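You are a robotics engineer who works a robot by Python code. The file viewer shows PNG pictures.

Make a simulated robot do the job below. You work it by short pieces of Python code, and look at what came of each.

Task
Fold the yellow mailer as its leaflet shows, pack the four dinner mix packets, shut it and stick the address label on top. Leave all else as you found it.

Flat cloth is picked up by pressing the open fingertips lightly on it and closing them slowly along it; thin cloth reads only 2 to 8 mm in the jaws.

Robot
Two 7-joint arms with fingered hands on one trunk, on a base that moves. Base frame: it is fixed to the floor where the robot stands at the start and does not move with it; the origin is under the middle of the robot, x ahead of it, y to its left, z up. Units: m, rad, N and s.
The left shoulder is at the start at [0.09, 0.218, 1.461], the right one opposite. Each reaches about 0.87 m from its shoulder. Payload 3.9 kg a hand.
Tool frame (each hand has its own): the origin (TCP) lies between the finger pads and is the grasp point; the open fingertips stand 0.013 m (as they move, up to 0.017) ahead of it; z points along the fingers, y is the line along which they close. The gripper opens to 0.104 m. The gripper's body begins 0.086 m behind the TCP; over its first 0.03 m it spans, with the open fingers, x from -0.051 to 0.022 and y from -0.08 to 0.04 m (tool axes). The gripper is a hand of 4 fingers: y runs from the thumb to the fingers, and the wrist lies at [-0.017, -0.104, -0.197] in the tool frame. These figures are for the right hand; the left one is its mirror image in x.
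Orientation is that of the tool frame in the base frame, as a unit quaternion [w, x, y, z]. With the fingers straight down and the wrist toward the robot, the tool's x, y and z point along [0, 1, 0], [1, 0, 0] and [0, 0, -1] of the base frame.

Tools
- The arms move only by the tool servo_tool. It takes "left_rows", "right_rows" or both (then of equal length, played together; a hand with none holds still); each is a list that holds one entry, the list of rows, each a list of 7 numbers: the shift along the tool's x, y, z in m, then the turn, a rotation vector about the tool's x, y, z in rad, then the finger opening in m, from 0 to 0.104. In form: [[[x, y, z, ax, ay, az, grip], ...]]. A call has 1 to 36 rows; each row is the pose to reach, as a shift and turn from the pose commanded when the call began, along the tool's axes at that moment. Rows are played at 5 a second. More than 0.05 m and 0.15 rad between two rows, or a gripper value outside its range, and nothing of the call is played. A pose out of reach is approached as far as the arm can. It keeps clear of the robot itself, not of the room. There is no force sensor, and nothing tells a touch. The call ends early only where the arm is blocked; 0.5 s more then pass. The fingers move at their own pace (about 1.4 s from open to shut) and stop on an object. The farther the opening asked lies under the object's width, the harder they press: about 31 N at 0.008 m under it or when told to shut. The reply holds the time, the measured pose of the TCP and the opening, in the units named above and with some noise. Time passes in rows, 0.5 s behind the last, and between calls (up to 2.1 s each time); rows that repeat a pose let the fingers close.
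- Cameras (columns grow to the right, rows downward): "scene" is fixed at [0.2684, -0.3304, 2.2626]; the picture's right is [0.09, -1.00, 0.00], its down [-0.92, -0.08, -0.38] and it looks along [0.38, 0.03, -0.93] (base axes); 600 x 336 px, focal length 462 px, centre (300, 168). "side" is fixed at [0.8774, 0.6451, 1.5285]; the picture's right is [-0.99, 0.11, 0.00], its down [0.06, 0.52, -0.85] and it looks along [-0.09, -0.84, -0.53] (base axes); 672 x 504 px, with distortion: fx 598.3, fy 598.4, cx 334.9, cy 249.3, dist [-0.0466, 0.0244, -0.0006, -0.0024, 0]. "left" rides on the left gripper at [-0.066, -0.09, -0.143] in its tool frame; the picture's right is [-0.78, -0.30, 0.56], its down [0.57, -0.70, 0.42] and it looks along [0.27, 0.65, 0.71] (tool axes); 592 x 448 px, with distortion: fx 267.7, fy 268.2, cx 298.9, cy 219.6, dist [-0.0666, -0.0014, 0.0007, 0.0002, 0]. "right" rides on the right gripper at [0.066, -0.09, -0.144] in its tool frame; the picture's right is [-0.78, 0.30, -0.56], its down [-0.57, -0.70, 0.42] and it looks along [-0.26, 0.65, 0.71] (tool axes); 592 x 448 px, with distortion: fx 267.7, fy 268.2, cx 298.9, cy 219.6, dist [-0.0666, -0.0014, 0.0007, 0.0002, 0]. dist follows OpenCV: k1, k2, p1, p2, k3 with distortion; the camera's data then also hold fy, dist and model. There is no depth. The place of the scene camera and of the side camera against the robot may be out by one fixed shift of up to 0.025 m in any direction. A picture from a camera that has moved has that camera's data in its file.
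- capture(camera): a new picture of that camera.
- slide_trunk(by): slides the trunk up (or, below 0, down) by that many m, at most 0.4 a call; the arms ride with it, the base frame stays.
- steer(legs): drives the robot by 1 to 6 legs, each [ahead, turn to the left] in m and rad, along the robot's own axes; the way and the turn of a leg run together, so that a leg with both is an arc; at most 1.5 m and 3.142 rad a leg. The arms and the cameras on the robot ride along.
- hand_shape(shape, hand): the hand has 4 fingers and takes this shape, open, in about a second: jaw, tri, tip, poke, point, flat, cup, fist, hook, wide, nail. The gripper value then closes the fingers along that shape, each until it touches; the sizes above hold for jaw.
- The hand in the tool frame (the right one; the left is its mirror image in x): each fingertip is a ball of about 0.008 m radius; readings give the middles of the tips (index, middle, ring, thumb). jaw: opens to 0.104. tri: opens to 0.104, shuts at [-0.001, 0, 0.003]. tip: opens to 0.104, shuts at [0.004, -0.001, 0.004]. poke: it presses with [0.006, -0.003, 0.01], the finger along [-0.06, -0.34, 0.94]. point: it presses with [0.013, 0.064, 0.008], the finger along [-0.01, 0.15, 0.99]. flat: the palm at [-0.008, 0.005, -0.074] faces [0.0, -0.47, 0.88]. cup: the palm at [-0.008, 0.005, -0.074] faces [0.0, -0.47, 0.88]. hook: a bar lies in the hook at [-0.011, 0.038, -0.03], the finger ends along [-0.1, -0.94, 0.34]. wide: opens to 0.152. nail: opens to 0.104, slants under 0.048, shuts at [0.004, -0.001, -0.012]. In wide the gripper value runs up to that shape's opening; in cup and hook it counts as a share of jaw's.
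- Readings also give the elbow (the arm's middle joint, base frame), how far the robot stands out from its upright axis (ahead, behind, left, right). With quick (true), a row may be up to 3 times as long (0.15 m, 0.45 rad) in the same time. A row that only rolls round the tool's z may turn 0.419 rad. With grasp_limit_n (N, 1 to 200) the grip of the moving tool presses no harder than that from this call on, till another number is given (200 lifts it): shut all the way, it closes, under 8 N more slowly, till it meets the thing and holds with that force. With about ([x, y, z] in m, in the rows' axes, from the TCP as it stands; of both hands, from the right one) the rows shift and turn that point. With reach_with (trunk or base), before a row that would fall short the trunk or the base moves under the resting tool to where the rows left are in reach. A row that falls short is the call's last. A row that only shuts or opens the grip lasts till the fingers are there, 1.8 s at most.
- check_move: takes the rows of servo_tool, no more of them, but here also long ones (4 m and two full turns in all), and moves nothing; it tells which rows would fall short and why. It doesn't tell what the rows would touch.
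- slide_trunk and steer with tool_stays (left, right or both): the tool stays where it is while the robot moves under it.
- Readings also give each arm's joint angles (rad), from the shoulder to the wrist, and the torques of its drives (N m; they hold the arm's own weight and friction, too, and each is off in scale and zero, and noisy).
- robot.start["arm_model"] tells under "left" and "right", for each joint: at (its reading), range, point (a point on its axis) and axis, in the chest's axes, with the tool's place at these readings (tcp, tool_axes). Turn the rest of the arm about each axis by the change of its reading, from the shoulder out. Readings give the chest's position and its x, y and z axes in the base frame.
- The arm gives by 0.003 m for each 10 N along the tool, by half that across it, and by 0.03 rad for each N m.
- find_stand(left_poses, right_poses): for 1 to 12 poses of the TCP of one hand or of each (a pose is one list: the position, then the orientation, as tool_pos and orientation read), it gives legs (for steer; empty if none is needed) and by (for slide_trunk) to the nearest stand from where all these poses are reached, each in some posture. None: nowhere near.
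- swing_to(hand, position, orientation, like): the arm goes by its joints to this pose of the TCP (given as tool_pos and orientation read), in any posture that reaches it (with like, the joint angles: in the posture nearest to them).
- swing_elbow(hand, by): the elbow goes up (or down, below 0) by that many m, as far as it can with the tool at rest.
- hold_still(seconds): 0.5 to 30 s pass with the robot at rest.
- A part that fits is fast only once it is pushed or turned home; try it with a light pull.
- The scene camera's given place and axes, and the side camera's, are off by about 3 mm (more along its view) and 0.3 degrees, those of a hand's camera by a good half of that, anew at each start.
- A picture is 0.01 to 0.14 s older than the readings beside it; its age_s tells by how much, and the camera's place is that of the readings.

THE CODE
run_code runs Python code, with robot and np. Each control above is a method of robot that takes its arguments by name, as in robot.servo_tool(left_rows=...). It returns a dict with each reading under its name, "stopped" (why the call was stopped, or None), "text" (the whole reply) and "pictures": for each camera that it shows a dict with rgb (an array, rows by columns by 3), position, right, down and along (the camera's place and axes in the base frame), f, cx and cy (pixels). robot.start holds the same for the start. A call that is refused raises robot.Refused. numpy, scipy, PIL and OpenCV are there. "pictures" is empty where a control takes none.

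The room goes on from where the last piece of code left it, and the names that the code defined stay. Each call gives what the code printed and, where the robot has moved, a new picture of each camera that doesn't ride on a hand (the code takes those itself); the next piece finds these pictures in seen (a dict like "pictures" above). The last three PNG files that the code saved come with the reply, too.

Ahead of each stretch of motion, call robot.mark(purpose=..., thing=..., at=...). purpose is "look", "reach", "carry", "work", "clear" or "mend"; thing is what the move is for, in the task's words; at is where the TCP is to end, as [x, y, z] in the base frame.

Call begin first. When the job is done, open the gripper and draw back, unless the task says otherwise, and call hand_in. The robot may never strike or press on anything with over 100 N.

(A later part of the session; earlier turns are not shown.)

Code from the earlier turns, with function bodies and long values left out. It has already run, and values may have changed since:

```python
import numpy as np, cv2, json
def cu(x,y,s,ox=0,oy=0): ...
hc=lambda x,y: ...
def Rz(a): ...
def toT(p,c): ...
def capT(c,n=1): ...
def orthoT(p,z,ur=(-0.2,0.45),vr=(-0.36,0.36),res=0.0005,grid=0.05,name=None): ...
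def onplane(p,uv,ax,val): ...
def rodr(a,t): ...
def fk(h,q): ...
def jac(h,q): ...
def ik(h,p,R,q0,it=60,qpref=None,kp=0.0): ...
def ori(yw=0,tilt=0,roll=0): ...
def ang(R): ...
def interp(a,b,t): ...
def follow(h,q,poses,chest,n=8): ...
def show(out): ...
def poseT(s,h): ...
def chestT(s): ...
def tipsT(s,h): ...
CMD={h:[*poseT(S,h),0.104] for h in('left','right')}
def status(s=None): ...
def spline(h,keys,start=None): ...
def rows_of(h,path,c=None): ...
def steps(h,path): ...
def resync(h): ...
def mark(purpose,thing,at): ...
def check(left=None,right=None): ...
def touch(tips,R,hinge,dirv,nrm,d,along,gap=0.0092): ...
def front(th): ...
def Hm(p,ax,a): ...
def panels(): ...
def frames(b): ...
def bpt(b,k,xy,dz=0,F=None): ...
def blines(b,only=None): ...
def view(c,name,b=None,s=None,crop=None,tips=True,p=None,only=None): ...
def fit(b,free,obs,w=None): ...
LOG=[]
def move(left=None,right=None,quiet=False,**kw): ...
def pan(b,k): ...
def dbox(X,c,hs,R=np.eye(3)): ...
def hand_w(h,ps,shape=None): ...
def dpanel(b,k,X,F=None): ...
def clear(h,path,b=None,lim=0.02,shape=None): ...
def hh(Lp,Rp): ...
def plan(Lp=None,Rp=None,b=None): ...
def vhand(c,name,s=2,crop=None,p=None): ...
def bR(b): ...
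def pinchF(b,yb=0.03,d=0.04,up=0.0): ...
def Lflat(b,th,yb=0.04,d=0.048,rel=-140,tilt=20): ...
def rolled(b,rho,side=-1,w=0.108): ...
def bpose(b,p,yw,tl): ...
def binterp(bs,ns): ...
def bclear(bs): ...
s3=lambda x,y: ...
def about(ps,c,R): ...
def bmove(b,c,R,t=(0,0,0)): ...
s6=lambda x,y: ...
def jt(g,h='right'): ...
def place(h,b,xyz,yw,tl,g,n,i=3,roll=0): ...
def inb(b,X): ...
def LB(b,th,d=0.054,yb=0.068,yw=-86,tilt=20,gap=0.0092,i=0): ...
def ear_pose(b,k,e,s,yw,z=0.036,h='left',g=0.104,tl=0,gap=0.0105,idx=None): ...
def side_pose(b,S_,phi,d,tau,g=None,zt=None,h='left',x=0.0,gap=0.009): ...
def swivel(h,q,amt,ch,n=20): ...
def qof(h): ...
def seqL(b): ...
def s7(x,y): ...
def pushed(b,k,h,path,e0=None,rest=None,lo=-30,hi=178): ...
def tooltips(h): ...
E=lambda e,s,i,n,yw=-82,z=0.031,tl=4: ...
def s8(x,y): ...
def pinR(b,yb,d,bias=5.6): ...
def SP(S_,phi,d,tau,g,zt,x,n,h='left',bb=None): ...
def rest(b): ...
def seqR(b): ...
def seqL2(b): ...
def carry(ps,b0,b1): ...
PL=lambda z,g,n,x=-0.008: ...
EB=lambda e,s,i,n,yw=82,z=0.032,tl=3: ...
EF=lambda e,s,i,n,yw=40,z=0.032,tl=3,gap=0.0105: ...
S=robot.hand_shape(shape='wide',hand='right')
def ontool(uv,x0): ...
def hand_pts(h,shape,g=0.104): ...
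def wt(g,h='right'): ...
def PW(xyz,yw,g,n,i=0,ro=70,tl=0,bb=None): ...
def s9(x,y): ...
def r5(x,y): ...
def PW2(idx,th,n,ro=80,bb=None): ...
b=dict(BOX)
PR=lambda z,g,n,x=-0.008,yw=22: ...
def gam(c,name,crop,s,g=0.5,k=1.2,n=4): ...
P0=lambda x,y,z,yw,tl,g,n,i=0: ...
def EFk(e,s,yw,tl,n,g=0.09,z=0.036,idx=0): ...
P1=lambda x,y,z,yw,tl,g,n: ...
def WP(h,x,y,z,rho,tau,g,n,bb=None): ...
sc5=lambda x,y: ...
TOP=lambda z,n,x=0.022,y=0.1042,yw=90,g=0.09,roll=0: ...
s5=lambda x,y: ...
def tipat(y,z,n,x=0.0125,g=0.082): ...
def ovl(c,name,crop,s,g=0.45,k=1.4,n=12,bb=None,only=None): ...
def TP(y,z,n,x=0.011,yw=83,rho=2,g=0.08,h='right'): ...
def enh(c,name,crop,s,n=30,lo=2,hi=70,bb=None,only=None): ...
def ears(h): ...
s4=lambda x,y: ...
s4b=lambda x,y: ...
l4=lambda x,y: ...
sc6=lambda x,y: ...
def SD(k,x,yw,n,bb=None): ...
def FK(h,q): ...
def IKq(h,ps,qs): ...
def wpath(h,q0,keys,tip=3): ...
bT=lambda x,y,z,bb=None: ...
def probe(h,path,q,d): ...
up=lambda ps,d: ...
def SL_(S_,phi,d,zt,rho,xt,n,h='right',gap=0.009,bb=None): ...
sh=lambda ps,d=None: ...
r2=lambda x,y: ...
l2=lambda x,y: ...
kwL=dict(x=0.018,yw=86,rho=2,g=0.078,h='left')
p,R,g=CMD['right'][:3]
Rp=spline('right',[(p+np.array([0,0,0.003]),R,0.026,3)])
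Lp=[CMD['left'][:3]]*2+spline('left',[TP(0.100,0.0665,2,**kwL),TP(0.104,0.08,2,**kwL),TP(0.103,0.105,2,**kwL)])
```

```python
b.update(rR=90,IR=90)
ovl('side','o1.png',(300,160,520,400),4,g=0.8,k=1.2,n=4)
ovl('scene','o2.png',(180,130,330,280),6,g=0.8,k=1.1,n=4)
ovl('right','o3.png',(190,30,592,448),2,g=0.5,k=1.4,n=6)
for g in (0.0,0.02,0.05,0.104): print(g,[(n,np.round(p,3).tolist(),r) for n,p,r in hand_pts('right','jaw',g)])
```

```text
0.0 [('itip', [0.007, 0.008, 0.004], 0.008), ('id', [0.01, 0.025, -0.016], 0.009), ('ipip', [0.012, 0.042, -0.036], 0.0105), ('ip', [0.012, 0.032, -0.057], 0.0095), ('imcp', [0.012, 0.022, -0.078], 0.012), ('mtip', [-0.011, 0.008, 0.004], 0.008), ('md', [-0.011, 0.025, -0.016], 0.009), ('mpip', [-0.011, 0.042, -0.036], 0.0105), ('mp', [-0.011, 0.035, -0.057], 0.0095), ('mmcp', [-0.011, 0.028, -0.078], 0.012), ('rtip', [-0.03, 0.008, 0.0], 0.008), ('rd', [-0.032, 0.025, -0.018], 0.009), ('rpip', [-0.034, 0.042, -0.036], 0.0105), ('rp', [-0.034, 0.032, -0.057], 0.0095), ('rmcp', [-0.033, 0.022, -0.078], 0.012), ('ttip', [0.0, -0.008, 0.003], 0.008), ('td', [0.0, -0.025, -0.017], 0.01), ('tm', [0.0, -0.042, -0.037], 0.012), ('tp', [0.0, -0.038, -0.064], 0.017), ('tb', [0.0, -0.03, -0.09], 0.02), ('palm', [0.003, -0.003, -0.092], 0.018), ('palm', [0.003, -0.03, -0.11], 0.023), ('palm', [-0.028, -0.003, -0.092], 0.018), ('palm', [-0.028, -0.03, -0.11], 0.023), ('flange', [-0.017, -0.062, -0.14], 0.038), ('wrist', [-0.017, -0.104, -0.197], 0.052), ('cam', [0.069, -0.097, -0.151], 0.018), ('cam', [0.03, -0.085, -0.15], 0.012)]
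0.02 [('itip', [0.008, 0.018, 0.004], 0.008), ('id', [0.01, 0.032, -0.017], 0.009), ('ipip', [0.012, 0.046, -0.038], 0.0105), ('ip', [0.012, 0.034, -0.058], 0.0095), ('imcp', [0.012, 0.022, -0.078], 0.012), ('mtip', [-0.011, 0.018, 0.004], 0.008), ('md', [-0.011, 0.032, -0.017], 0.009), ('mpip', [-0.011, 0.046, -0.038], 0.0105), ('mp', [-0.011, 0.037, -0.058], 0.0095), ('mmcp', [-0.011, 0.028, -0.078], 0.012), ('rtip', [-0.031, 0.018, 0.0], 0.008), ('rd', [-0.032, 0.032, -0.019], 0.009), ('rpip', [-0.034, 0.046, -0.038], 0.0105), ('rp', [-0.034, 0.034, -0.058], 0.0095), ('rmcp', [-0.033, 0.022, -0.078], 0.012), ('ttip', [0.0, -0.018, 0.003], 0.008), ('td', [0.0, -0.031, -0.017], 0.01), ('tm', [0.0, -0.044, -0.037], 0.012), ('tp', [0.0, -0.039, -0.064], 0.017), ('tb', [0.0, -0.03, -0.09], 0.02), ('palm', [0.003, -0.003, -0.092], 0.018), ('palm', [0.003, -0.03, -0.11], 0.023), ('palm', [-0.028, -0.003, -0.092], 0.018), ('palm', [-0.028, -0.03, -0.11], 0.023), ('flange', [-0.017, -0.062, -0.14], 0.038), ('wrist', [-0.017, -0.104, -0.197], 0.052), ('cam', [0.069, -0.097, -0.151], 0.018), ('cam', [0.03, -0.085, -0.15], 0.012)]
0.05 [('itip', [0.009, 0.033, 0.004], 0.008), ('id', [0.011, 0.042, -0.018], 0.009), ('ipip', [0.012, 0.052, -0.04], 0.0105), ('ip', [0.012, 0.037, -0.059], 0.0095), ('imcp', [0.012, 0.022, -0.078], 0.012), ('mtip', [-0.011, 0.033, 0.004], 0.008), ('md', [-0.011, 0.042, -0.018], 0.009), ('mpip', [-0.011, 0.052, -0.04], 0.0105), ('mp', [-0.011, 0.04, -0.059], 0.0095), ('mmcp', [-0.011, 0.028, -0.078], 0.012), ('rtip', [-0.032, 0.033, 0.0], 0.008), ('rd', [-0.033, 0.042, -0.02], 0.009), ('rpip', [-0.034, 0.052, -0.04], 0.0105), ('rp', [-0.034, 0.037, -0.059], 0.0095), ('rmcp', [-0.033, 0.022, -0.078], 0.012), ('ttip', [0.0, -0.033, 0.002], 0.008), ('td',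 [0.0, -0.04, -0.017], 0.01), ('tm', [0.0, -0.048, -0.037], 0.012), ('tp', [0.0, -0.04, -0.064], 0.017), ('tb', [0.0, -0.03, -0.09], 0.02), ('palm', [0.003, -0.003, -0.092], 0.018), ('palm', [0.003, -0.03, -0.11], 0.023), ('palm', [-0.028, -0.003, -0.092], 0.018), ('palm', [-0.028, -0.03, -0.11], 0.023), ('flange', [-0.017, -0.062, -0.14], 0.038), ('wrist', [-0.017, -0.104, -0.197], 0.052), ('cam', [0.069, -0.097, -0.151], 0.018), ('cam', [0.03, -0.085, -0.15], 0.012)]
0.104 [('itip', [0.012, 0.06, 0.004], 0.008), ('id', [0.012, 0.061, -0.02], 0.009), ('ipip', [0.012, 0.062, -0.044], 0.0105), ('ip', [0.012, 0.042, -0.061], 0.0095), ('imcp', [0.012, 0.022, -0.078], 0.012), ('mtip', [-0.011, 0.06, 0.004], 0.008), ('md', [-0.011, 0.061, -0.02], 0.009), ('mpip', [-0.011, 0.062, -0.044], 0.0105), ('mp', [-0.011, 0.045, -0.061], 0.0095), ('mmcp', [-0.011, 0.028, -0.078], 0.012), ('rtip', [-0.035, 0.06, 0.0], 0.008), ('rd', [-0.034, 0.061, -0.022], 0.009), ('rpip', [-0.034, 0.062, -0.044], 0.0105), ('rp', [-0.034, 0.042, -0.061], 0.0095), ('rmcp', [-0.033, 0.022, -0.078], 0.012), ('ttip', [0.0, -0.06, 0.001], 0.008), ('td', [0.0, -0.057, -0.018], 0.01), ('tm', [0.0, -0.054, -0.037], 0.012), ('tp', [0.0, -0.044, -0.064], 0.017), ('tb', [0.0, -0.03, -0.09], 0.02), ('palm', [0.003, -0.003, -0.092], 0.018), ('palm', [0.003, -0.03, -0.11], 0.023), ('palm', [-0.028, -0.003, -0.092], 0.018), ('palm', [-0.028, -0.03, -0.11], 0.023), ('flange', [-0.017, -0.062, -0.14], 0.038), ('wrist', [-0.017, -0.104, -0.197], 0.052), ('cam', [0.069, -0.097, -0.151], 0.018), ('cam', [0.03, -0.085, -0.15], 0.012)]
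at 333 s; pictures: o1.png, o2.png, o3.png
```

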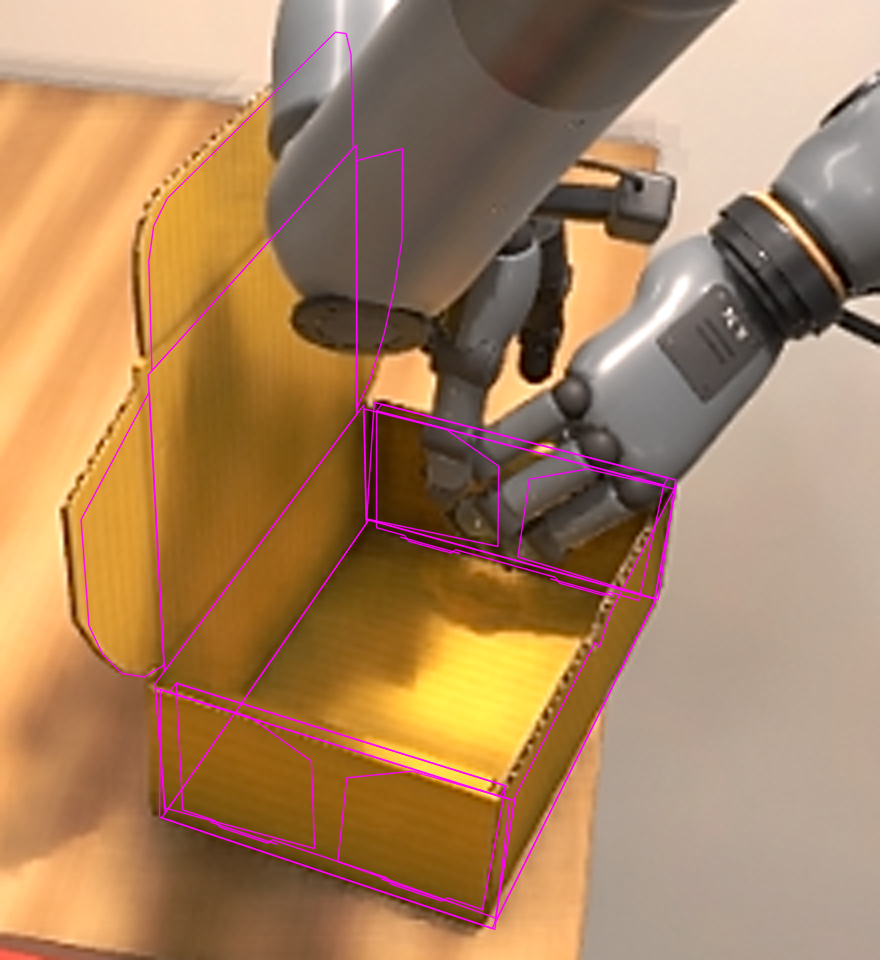

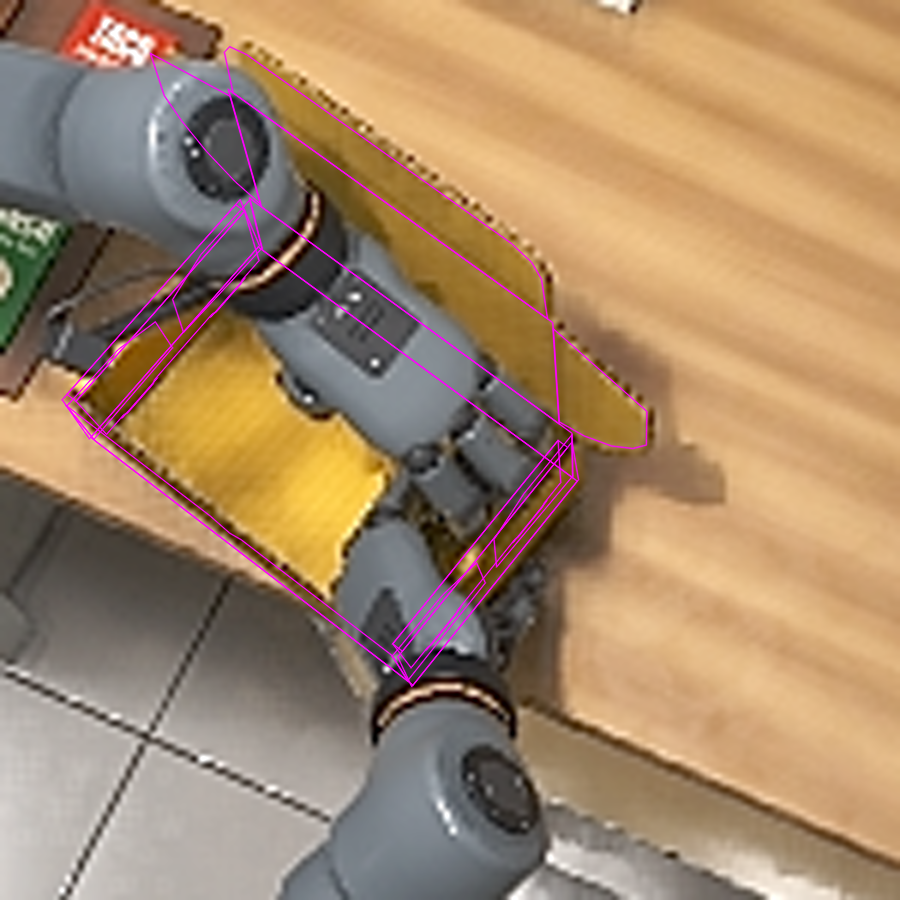

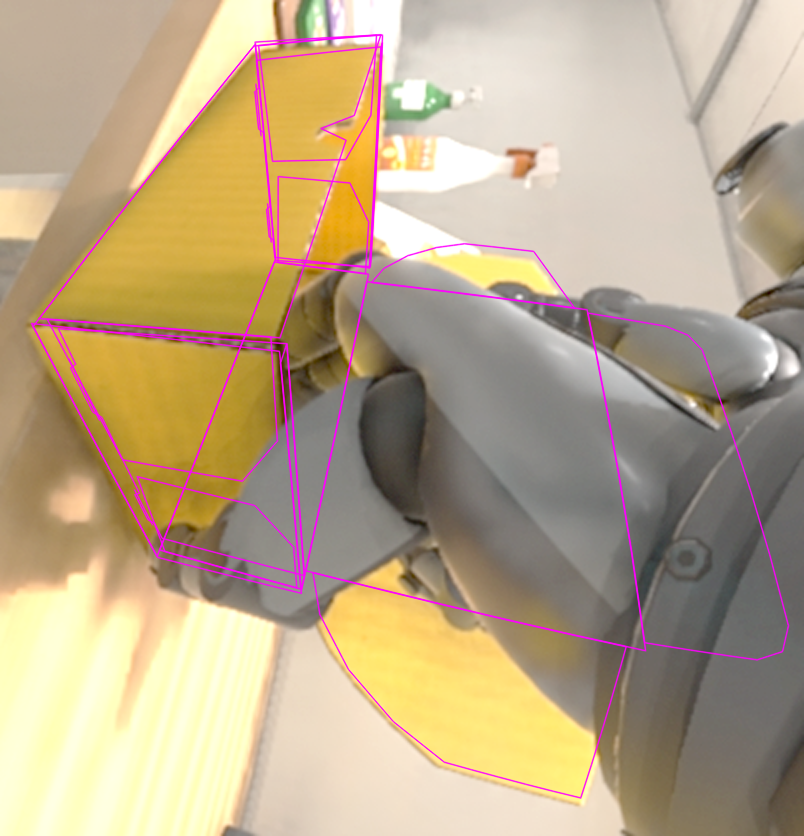

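```python
sc6b=lambda x,y: cu(x,y,6,180,130)
fit(b,['x','y','yaw','F','B'],[('side','SL',(0.0675,0.108),s4b(152,812)),('side','SL',(0.0675,0.171),s4b(151,688)),('side','SL',(-0.0675,0.108),s4b(486,928)),('side','lid',(0.258,0.097),s4b(137,366)),('side','wL',(0.232,0.151),s4b(63,511)),('side','F',(-0.129,0.105),s4b(502,790)),
 ('scene','wR',(0.232,-0.151),sc6b(648,410)),('scene','lid',(0.258,-0.097),sc6b(553,320)),
 ('right','SR',(-0.0675,-0.108),r2(28,324)),('right','SR',(-0.0675,-0.171),r2(278,348)),('right','wR',(0.232,-0.151),r2(584,803)),('right','wR',(0.188,-0.151),r2(440,766))])
def lidR(bb):
    """box axes turned with the lid (identity when the lid stands upright)"""
    h_,u,n,_=pan(bb,'lid'); return np.c_[n,np.cross(u,n),u]
def TK(ga,tl,g,n,pinch=True,d=0.042,y=0.0,bb=None,h='left',gap=0.009):
    b_=dict(bb or b,tuck=ga); h_,dv,nr,ax=pan(b_,'tuck'); Rl=lidR(b_); R=Rl@ori(0,tl); q=h_+d*dv+y*Rl[:,1]
    if pinch: return (q-R@np.array([0,0,0.0035]),R,g,n),b_
    return (q+gap*nr-R@(jt(g,h)[1]*np.array([0,1,1])),R,g,n),b_
pre=[TK(0,12,0.045,3,d=0.082)[0],TK(0,12,0.03,3)[0]]
cur=CMD['left']
Lk=[place('left',b,(-0.012,-0.07,0.165),-72,6,0.07,4,1),place('left',b,(0.0,-0.03,0.25),-36,10,0.055,5,1),TK(0,12,0.05,5,d=0.088)[0],TK(0,12,0.028,3)[0]]
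Lp=spline('left',Lk)
plan(Lp,None,b)
KT=[TK(0,12,0,2),TK(18,27,0,2),TK(42,43,0,3),TK(66,52,0,3),TK(86,52,0.03,3,False,0.044),TK(108,50,0.05,3,False,0.045)]
Lf=spline('left',[k[0] for k in KT],start=Lp[-1]); bs=binterp([b]+[k[1] for k in KT],[k[0][3] for k in KT])
o=follow('left',np.array(S['left_joint angles']),[x[:2] for x in Lp+Lf],chestT(S),2); show(o[::3]); print(steps('left',Lp+Lf)); clear('left',Lf,bs); hh(Lf,[CMD['right']])
```

```text
{'x': -0.0355, 'y': 0.2288, 'yaw': -14.0, 'F': 89.6, 'B': 85.1} res [0.3 0.9 0.3 0.7 1.3 0.6 0.4 0.8 2.  0.8 2.6 1.4]
left n 17 steps [0.037 0.166]
  err 0.000 ymin 0.25 marg 0.31
  q [ 2.    0.48 -2.04  1.84  0.85 -0.82  1.97] err 0.000 elb [-0.18  0.54  0.6 ] wr [-0.08  0.26  0.42] ymin 0.25 marg 0.53 j3
every row is in reach
left 
  left near: tuck 12mm(rtip@16)
  hand-hand (np.float64(0.001), 'itip', 'palm', 1)
  q [ 1.8   0.31 -2.26  1.42  0.23  0.42  1.39] err 0.000 elb [-0.16  0.51  0.53] wr [-0.02  0.28  0.31] ymin 0.24 marg 0.31 j3
  q [ 1.81  0.61 -2.15  1.81  0.21  0.13  1.42] err 0.000 elb [-0.17  0.59  0.56] wr [-0.07  0.33  0.35] ymin 0.29 marg 0.42 j3
  q [ 1.86  0.78 -2.08  2.08  0.27 -0.23  1.6 ] err 0.000 elb [-0.19  0.63  0.58] wr [-0.12  0.35  0.4 ] ymin 0.31 marg 0.44 j4
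  q [ 1.99  0.77 -2.04  2.2   0.48 -0.62  1.83] err 0.000 elb [-0.2   0.62  0.61] wr [-0.15  0.32  0.43] ymin 0.30 marg 0.31 j4
  q [ 2.09  0.56 -2.01  1.91  0.93 -0.8   1.89] err 0.000 elb [-0.19  0.55  0.63] wr [-0.09  0.26  0.46] ymin 0.25 marg 0.56 j3
  q [ 2.02  0.5  -2.03  1.85  0.88 -0.82  1.95] err 0.000 elb [-0.18  0.54  0.61] wr [-0.08  0.26  0.43] ymin 0.25 marg 0.54 j3
  q [ 2.    0.48 -2.04  1.84  0.85 -0.82  1.97] err 0.000 elb [-0.18  0.54  0.6 ] wr [-0.08  0.26  0.42] ymin 0.25 marg 0.53 j3
  q [ 1.9   0.48 -2.12  1.98  0.26 -1.16  2.36] err 0.000 elb [-0.17  0.55  0.57] wr [-0.15  0.28  0.36] ymin 0.26 marg 0.45 j3
  q [ 1.82  0.38 -2.21  1.96  0.02 -1.44  2.51] err 0.000 elb [-0.16  0.53  0.54] wr [-0.19  0.28  0.3 ] ymin 0.27 marg 0.36 j3
  q [ 1.76  0.32 -2.26  1.94 -0.06 -1.58  2.56] err 0.000 elb [-0.16  0.52  0.52] wr [-0.21  0.29  0.26] ymin 0.28 marg 0.31 j3
  q [ 1.71  0.28 -2.29  1.93 -0.07 -1.63  2.58] err 0.000 elb [-0.16  0.51  0.5 ] wr [-0.23  0.29  0.24] ymin 0.28 marg 0.28 j3
(np.float64(0.036788165706833305), 0.16604478432894193)
  left near: tuck -2mm(ttip@8)
  hand-hand (np.float64(0.065), 'ttip', 'rp', 15)
at 333 s; pictures: scene, side
```

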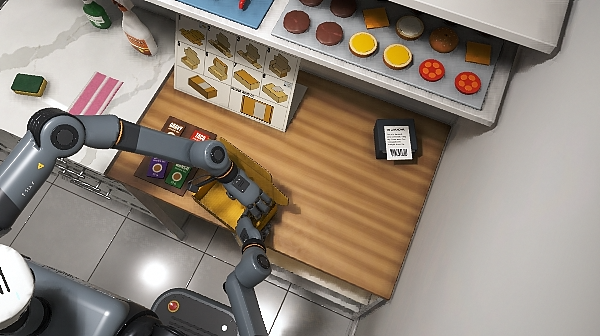

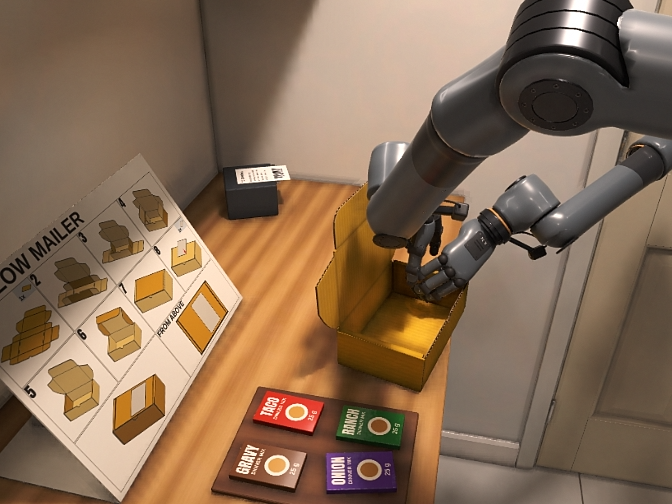

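```python
def WK(h,a,psi,g,n,mode='p',w=0.04,u=0.088,bb=None,rl=70,gap=0.009,dx=0.0):
    sg=1 if h=='left' else -1; k='wL' if h=='left' else 'wR'
    b_=dict(bb or b,wL=a,wR=a); Rl=lidR(b_); hl=pan(b_,'lid')[0]; _,dv,nr,_=pan(b_,k)
    q=hl+u*Rl[:,2]+sg*0.097*Rl[:,1]+w*dv+dx*Rl[:,0]; R=Rl@Rz(np.radians(sg*psi))@ori(0,0,-sg*rl)
    if mode=='p': return (q-R@np.array([0,0,0.0035]),R,g,n),b_
    if g is None:   # middle fingertip on the back of the lid
        g=float((0.009-(q+gap*nr-hl)@Rl[:,0])/(R[:,1]@Rl[:,0])-0.016)
    return (q+gap*nr-R@jt(g,h)[0 if mode=='f' else 3],R,g,n),b_
bt=dict(b,tuck=45)
for h,qs in (('left',o[-1]['q']),('right',np.array(S['right_joint angles']))):
    K=[WK(h,0,10,0.03,1,bb=bt),WK(h,35,36,0,1,bb=bt),WK(h,68,50,0,1,bb=bt),WK(h,108,38,0.04,1,'f',0.04,0.094,bb=bt),WK(h,50,5,0.06,1,'t',0.044,0.088,bb=bt),WK(h,110,-5,None,1,'t',0.042,0.088,bb=bt),WK(h,155,0,None,1,'t',0.036,0.088,bb=bt)]
    oo=follow(h,qs,[k[0][:2] for k in K],chestT(S),10); show(oo)
    for k in K: print(round(k[0][2],3),[inb(b,k[0][0]+k[0][1]@t).round(3).tolist() for t in jt(k[0][2],h)],end=''); clear(h,[k[0][:3]],k[1],lim=0.012)
```

```text
q [ 0.54  0.73 -0.92  1.36 -0.71  0.38  2.91] err 0.000 elb [-0.31  0.71  0.28] wr [-0.01  0.54  0.21] ymin 0.30 marg 0.09 j7
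  q [ 0.47  0.85 -1.11  1.77 -0.63 -0.41  2.97] err 0.000 elb [-0.34  0.74  0.29] wr [-0.12  0.48  0.22] ymin 0.46 marg 0.04 j7
  q [ 0.42  0.74 -1.17  1.87 -0.63 -0.83  2.92] err 0.000 elb [-0.34  0.71  0.26] wr [-0.16  0.42  0.22] ymin 0.41 marg 0.09 j7
  q [ 0.42  0.81 -1.2   1.91 -0.66 -0.63  2.92] err 0.000 elb [-0.35  0.73  0.27] wr [-0.17  0.44  0.22] ymin 0.41 marg 0.08 j7
  q [ 0.63  0.7  -0.98  1.24 -0.59  0.49  2.81] err 0.000 elb [-0.29  0.7   0.29] wr [0.01 0.54 0.21] ymin 0.42 marg 0.19 j7
  q [ 0.66  0.67 -1.04  1.24 -0.6   0.6   2.8 ] err 0.000 elb [-0.28  0.69  0.29] wr [0.01 0.52 0.21] ymin 0.47 marg 0.21 j7
  q [ 0.65  0.65 -1.05  1.3  -0.63  0.45  2.85] err 0.000 elb [-0.28  0.68  0.28] wr [-0.    0.49  0.21] ymin 0.44 marg 0.16 j7
0.03 [[0.101, 0.138, 0.158], [0.099, 0.144, 0.14], [0.096, 0.155, 0.122], [0.055, 0.134, 0.154]]  left near: wL 11mm(rtip@0)
0 [[0.063, 0.132, 0.159], [0.059, 0.137, 0.143], [0.051, 0.145, 0.127], [0.048, 0.125, 0.154]]  left near: wL -1mm(rtip@0)
0 [[0.048, 0.116, 0.16], [0.043, 0.12, 0.144], [0.034, 0.127, 0.128], [0.035, 0.106, 0.155]]  left near: wL -3mm(itip@0)
0.04 [[0.037, 0.093, 0.161], [0.032, 0.099, 0.142], [0.024, 0.107, 0.125], [-0.01, 0.062, 0.156]]  left near: wL -0mm(itip@0)
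0.06 [[0.126, 0.133, 0.157], [0.124, 0.141, 0.138], [0.122, 0.152, 0.119], [0.05, 0.132, 0.154]]  left near: wL -0mm(ttip@0)
0.036 [[0.087, 0.082, 0.159], [0.086, 0.089, 0.141], [0.086, 0.1, 0.122], [0.035, 0.091, 0.155]]  left near: lid -1mm(itip@0), wL -0mm(ttip@0)
0.016 [[0.087, 0.064, 0.158], [0.086, 0.071, 0.141], [0.085, 0.081, 0.124], [0.054, 0.068, 0.154]]  left near: lid -0mm(mtip@0), wL -0mm(ttip@0)
  q [-0.35  0.77 -0.08  2.09  1.1  -0.36  0.97] err 0.000 elb [-0.51 -0.1   0.26] wr [-0.16 -0.06  0.21] ymin -0.15 marg 0.42 j4
  q [-0.5  -0.07 -0.1   2.23  0.08 -0.53  1.21] err 0.000 elb [-0.56  0.12  0.2 ] wr [-0.23  0.04  0.22] ymin -0.08 marg 0.28 j4
  q [-0.62 -0.37 -0.25  2.15 -0.61 -0.39  1.59] err 0.000 elb [-0.57  0.21  0.22] wr [-0.24  0.12  0.22] ymin 0.05 marg 0.03 j2
  q [-0.65 -0.09 -0.34  2.22 -0.4  -0.42  1.57] err 0.000 elb [-0.6   0.14  0.21] wr [-0.26  0.11  0.22] ymin 0.11 marg 0.29 j4
  q [-0.19  1.2  -0.45  1.96  0.68  0.08  1.66] err 0.000 elb [-0.45 -0.17  0.34] wr [-0.14 -0.07  0.21] ymin -0.17 marg 0.55 j4
  q [ 0.02  1.31 -0.72  1.97  0.67  0.19  1.71] err 0.000 elb [-0.41 -0.18  0.37] wr [-0.13 -0.05  0.21] ymin -0.18 marg 0.54 j4
  q [-0.08  1.11 -0.55  2.    0.63 -0.02  1.64] err 0.000 elb [-0.43 -0.15  0.32] wr [-0.13 -0.02  0.21] ymin -0.17 marg 0.52 j4
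0.03 [[0.101, -0.138, 0.158], [0.099, -0.144, 0.14], [0.096, -0.155, 0.122], [0.055, -0.134, 0.154]]  right near: wR 11mm(rtip@0)
0 [[0.063, -0.132, 0.159], [0.059, -0.137, 0.143], [0.051, -0.145, 0.127], [0.048, -0.125, 0.154]]  right near: wR -1mm(rtip@0)
0 [[0.048, -0.116, 0.16], [0.043, -0.12, 0.144], [0.034, -0.127, 0.128], [0.035, -0.106, 0.155]]  right near: wR -3mm(itip@0)
0.04 [[0.037, -0.093, 0.161], [0.032, -0.099, 0.142], [0.024, -0.107, 0.125], [-0.01, -0.062, 0.156]]  right near: wR -0mm(itip@0)
0.06 [[0.126, -0.133, 0.157], [0.124, -0.141, 0.138], [0.122, -0.152, 0.119], [0.05, -0.132, 0.154]]  right near: wR -0mm(ttip@0)
0.036 [[0.087, -0.082, 0.159], [0.086, -0.089, 0.141], [0.086, -0.1, 0.122], [0.035, -0.091, 0.155]]  right near: lid -1mm(itip@0), wR -0mm(ttip@0)
0.016 [[0.087, -0.064, 0.158], [0.086, -0.071, 0.141], [0.085, -0.081, 0.124], [0.054, -0.068, 0.154]]  right near: lid -0mm(mtip@0), wR -0mm(ttip@0)
at 333 s; pictures: none, as the robot has not moved
```

```python
Lk=[place('left',b,(0.012,-0.085,0.155),-78,4,0.072,3,1),place('left',b,(0.008,-0.045,0.245),-42,9,0.055,6,1),TK(0,12,0.05,6,d=0.086)[0],TK(0,12,0.028,3)[0]]
Lp=spline('left',Lk)
p,R,g=CMD['right'][:3]; Yb=bR(b)[:,1]
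print(inb(b,poseT(S,'right')[0]))
Rp=[CMD['right'][:3]]*4+spline('right',[(p-0.0015*Yb-np.array([0,0,0.002]),R,0.012,4)]); Rp+=[(Rp[-1][0]-np.array([0,0,0.001]),R,0.0)]*2
plan(Lp,Rp,b)
if steps('left',Lp)[1]<0.149:
    mark('reach','mailer tuck flap',Lp[-1][0])
    r=move(Lp,Rp)
    ovl('side','o1.png',(300,110,520,400),3,g=0.8,k=1.2,n=4)
    view('left','o2.png',b,2,None)
```

```text
[ 0.00419111 -0.10395504  0.0335    ]
left n 18 steps [0.029 0.161]
  err 0.000 ymin 0.25 marg 0.31
  q [ 2.07  0.45 -2.11  1.84  0.86 -0.76  2.03] err 0.000 elb [-0.19  0.53  0.62] wr [-0.08  0.26  0.42] ymin 0.25 marg 0.46 j3
right n 18 steps [0.001 0.   ]
  err 0.000 ymin -0.12 marg 0.44
  q [-0.27  0.91 -0.63  2.07 -0.07 -0.36 -0.36] err 0.000 elb [-0.49 -0.12  0.27] wr [-0.21  0.06  0.18] ymin -0.12 marg 0.45 j4
every row is in reach
left 
  left near: tuck 12mm(rtip@17)
  right near: table 14mm(itip@8), base 11mm(itip@8), F 1mm(imcp@8), eFR 2mm(itip@8), eBR -2mm(rtip@8), SR -4mm(ttip@8), rR 5mm(rtip@8), IR -5mm(rtip@8)
  hand-hand (np.float64(0.01), 'itip', 'palm', 0)
at 333 s; pictures: scene, side
```

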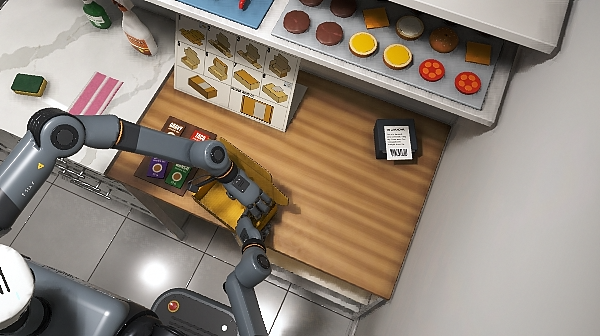

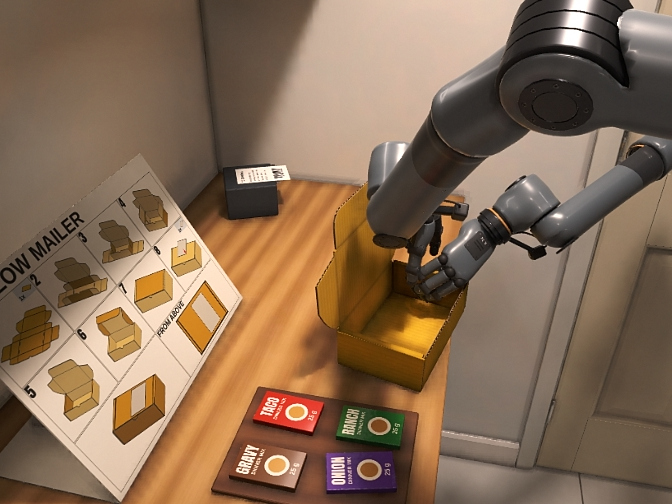

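```python
Lk=[place('left',b,(0.012,-0.085,0.155),-75,4,0.072,3,1),place('left',b,(0.008,-0.045,0.245),-34,9,0.055,6,1),TK(0,12,0.05,6,d=0.086)[0],TK(0,12,0.028,3)[0]]
Lp=spline('left',Lk)
plan(Lp,Rp,b)
if steps('left',Lp)[1]<0.149:
    mark('reach','mailer tuck flap',Lp[-1][0])
    r=move(Lp,Rp)
    ovl('side','o1.png',(300,110,520,400),3,g=0.8,k=1.2,n=4)
    view('left','o2.png',b,2,None)
```

```text
left n 18 steps [0.03  0.135]
  err 0.000 ymin 0.25 marg 0.31
  q [ 2.04  0.47 -2.08  1.84  0.86 -0.79  2.  ] err 0.000 elb [-0.18  0.53  0.61] wr [-0.08  0.26  0.42] ymin 0.25 marg 0.49 j3
right n 18 steps [0.001 0.   ]
  err 0.000 ymin -0.12 marg 0.44
  q [-0.27  0.91 -0.63  2.07 -0.07 -0.36 -0.36] err 0.000 elb [-0.49 -0.12  0.27] wr [-0.21  0.06  0.18] ymin -0.12 marg 0.45 j4
every row is in reach
left 
  left near: tuck 12mm(rtip@17)
  right near: table 14mm(itip@8), base 11mm(itip@8), F 1mm(imcp@8), eFR 2mm(itip@8), eBR -2mm(rtip@8), SR -4mm(ttip@8), rR 5mm(rtip@8), IR -5mm(rtip@8)
  hand-hand (np.float64(0.01), 'itip', 'palm', 0)
t 336.9 stopped None chest [-0.528  0.319  0.463]
left jaw [0.0454 0.2089 0.2381] [-13.9   8.3  -0.1] w 0.0292 dev [ 0.7  0.1 -0.3] [-0.1 -0.1  0.1] elb [-0.18  0.53  0.61] q [2.042, 0.464, -2.077, 1.836, 0.857, -0.785, 2.007]
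   tips [[0.064, 0.1956, 0.2372], [0.0694, 0.2141, 0.2371], [0.0747, 0.2332, 0.24], [0.0256, 0.2132, 0.2319]]
right wide [-0.0554  0.1236  0.0301] [ 74.4  -1.  -46. ] w 0.0066 dev [ 0.  -1.4 -0.2] [-0.2  0.  -0.1] elb [-0.49 -0.12  0.27] q [-0.265, 0.918, -0.634, 2.07, -0.07, -0.367, -0.356]
   tips [[-0.0556, 0.1342, 0.0225], [-0.0436, 0.1304, 0.0362], [-0.0323, 0.1276, 0.0522], [-0.0569, 0.1141, 0.0292]]
at 337 s; pictures: scene, side, o1.png, o2.png
```

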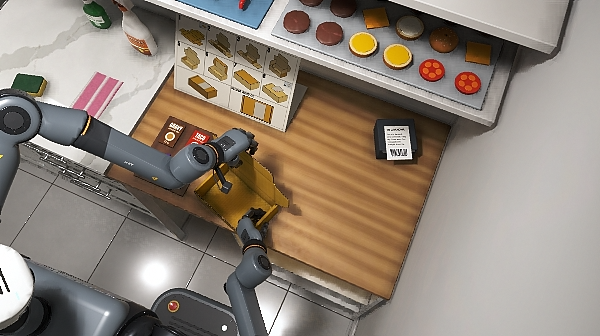

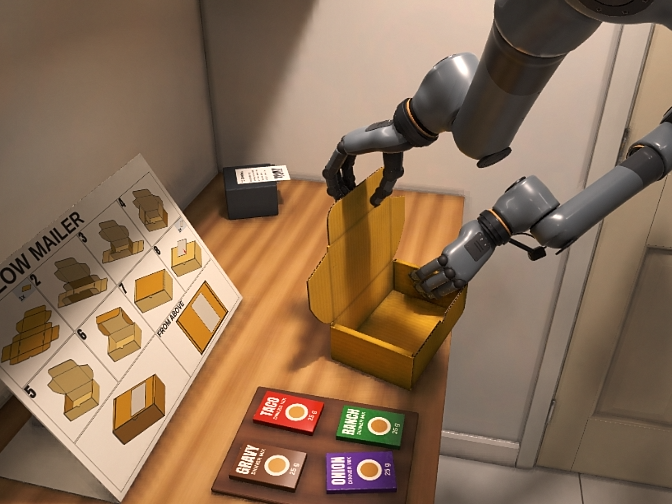

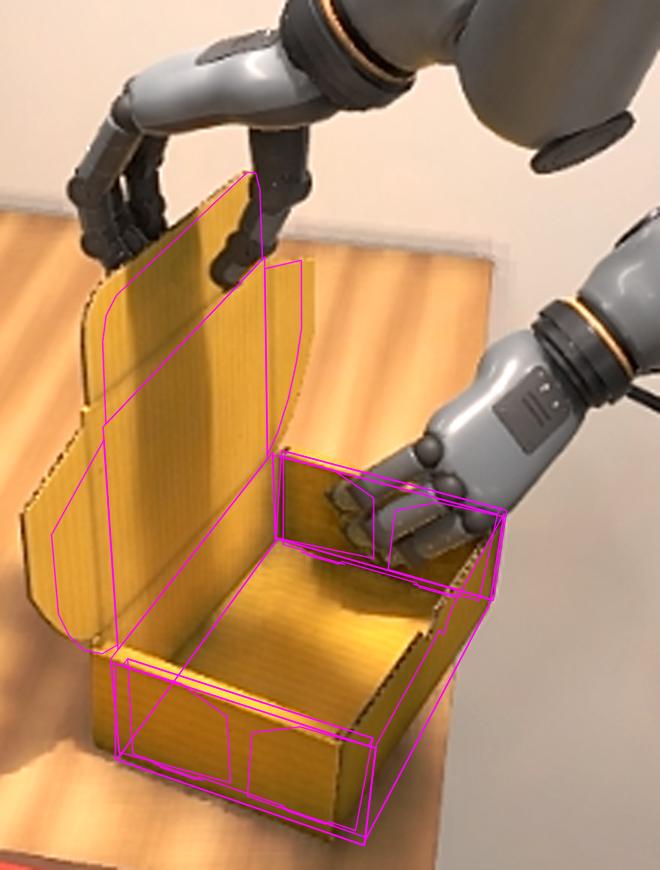

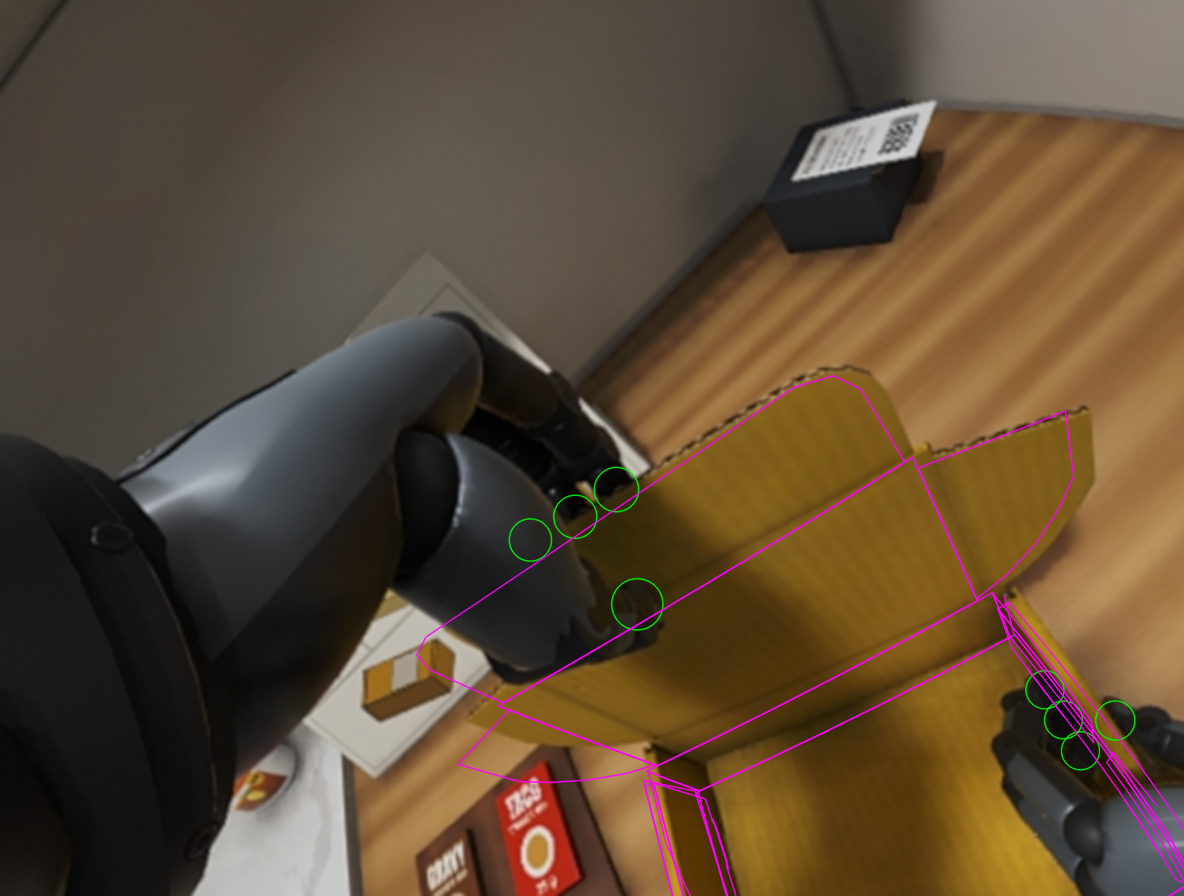

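```python
s3=lambda x,y: cu(x,y,3,300,110)
fit(b,['x','y','yaw','F','B'],[('side','SL',(0.0675,0.108),s3(95,745)),('side','SL',(0.0675,0.171),s3(93,650)),('side','SL',(-0.0675,0.108),s3(332,838)),('side','lid',(0.258,0.097),s3(85,411)),('side','wL',(0.232,0.151),s3(22,516)),('side','F',(-0.129,0.105),s3(344,736)),('side','wR',(0.232,-0.151),s3(314,258)),
 ('left','wR',(0.232,-0.151),hc(1088,408)),('left','lid',(0.258,-0.097),hc(924,445)),('left','SR',(0.0675,-0.171),hc(1018,592)),('left','SL',(0.0675,0.171),hc(646,745))])
KT=[TK(0,12,0,2),TK(18,27,0,2),TK(42,43,0,3),TK(66,52,0,3),TK(86,52,0.03,3,False,0.044),TK(108,50,0.05,3,False,0.045)]
Lf=spline('left',[k[0] for k in KT]); Lf.insert(2,Lf[1])
bs=binterp([b]+[k[1] for k in KT],[k[0][3] for k in KT]); bs.insert(2,bs[1])
print([round(x[2],4) for x in Lf]); plan(Lf,None,bs)
```

```text
{'x': -0.0289, 'y': 0.2264, 'yaw': -18.2, 'F': 89.6, 'B': 84.9} res [0.8 0.7 0.7 1.3 0.1 1.2 1.2 0.6 2.1 1.2 2.6]
[0.014, 0.0, 0.0, 0.0, 0.0, 0.0, 0.0, 0.0, 0.0, 0.0, 0.0, 0.006, 0.0187, 0.03, 0.0387, 0.0466, 0.05]
left n 17 steps [0.011 0.158]
  err 0.000 ymin 0.25 marg 0.27
  q [ 1.67  0.32 -2.3   1.9  -0.18 -1.53  2.56] err 0.000 elb [-0.16  0.53  0.49] wr [-0.22  0.31  0.23] ymin 0.29 marg 0.27 j3
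every row is in reach
left 
  left near: tuck -2mm(ttip@9)
  hand-hand (np.float64(0.071), 'ttip', 'rp', 16)
at 337 s; pictures: scene, side
```

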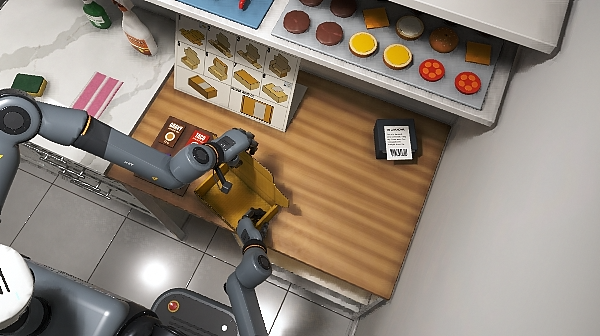

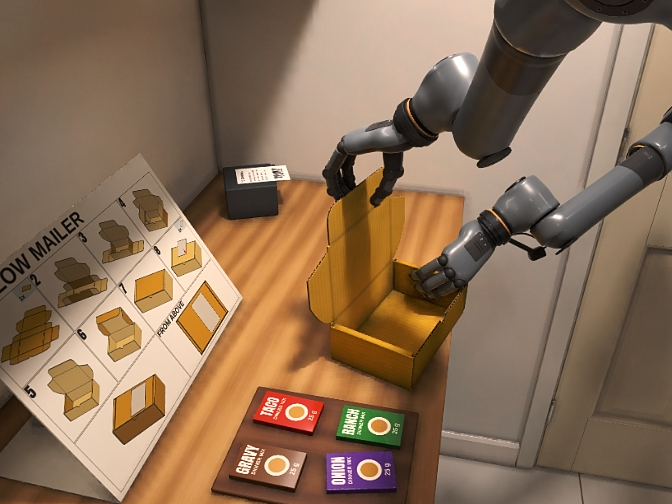

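```python
KT=[TK(0,12,0,2),TK(22,29,0,3),TK(45,44,0,3),TK(67,52,0,3),TK(87,52,0.03,3,False,0.044),TK(108,50,0.05,3,False,0.045)]
Lf=spline('left',[k[0] for k in KT]); Lf.insert(2,Lf[1])
print(steps('left',Lf))
mark('work','mailer tuck flap',Lf[-1][0])
r=move(Lf,None,grasp_limit_n=12)
b['tuck']=108
ovl('side','o1.png',(300,110,520,400),3,g=0.8,k=1.2,n=4)
view('right','o2.png',b,2,None)
```

```text
(np.float64(0.010982522460122006), 0.12180126737851207)
t 341.0 stopped None chest [-0.529  0.318  0.462]
left jaw [-0.0195  0.2213  0.1721] [-18.3  46.2  -0.4] w 0.0487 dev [ 0.4 -2.1  2.3] [-0.3 -0.1 -0.4] elb [-0.16  0.56  0.46] q [1.539, 0.401, -2.189, 1.895, -0.286, -1.504, 2.429]
   tips [[0.0052, 0.2019, 0.1991], [0.007, 0.2234, 0.1926], [0.0123, 0.2449, 0.194], [-0.039, 0.2272, 0.1467]]
right wide [-0.0557  0.1234  0.0302] [ 74.4  -1.  -46. ] w 0.0064 dev [-0.3 -1.6 -0.1] [-0.2  0.  -0.1] elb [-0.49 -0.12  0.28] q [-0.267, 0.92, -0.632, 2.077, -0.065, -0.372, -0.36]
   tips [[-0.056, 0.1341, 0.0226], [-0.0424, 0.1308, 0.0352], [-0.0326, 0.1275, 0.0523], [-0.0576, 0.1135, 0.0293]]
at 341 s; pictures: scene, side, o1.png, o2.png
```

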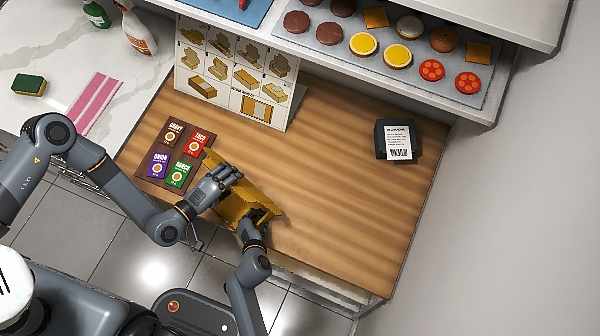

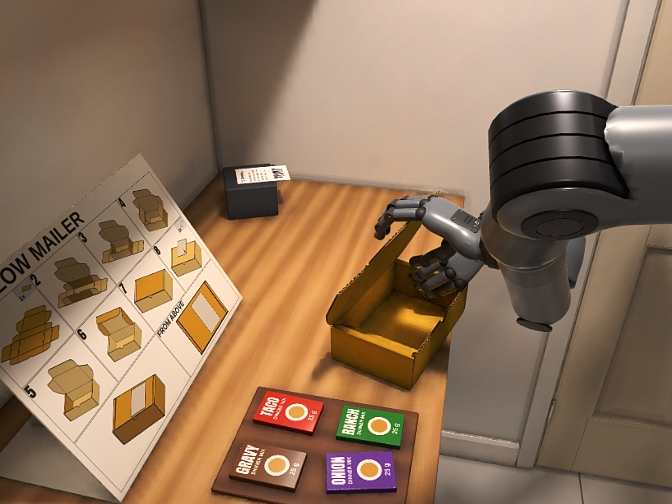

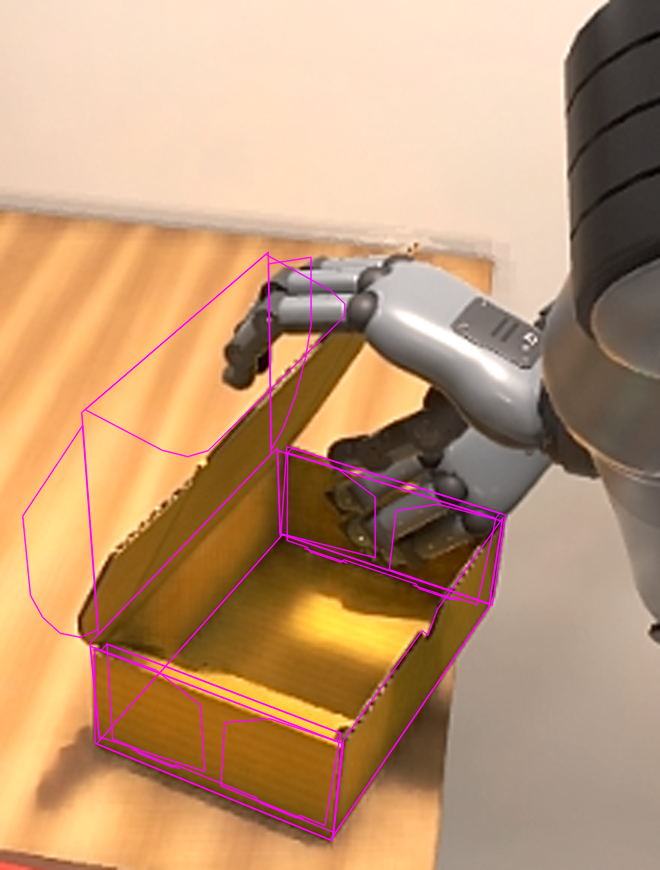

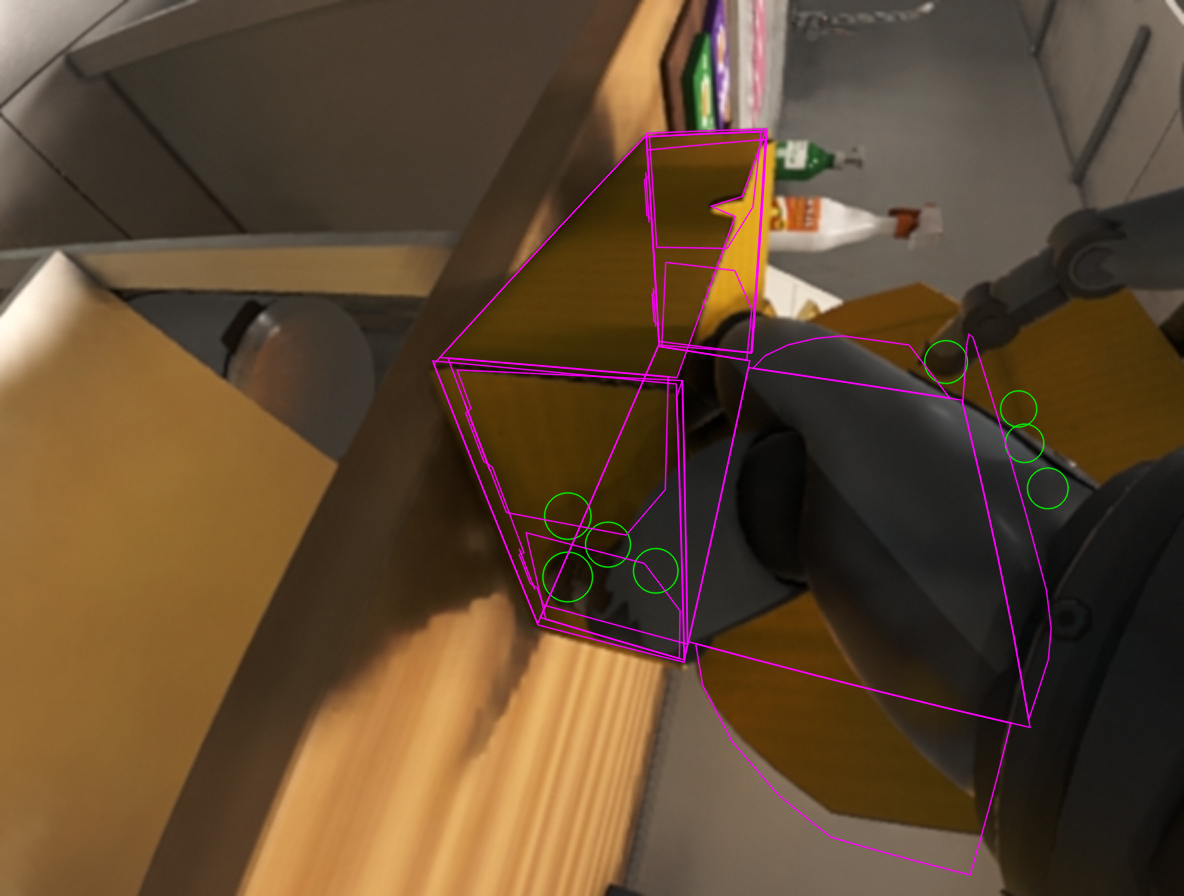

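```python
gam('side','o1.png',(300,150,520,400),4,g=0.7,k=1.2,n=4)
gam('left','o2.png',(0,0,592,448),2,g=0.5,k=1.3,n=4)
gam('scene','o3.png',(180,130,330,280),6,g=0.7,k=1.1,n=4)
print([inb(b,t).round(4).tolist() for t in tipsT(S,'left')])
```

```text
[[0.04, -0.0127, 0.1991], [0.035, 0.0083, 0.1926], [0.0333, 0.0304, 0.194], [-0.0099, -0.0025, 0.1467]]
at 341 s; pictures: o1.png, o2.png, o3.png
```

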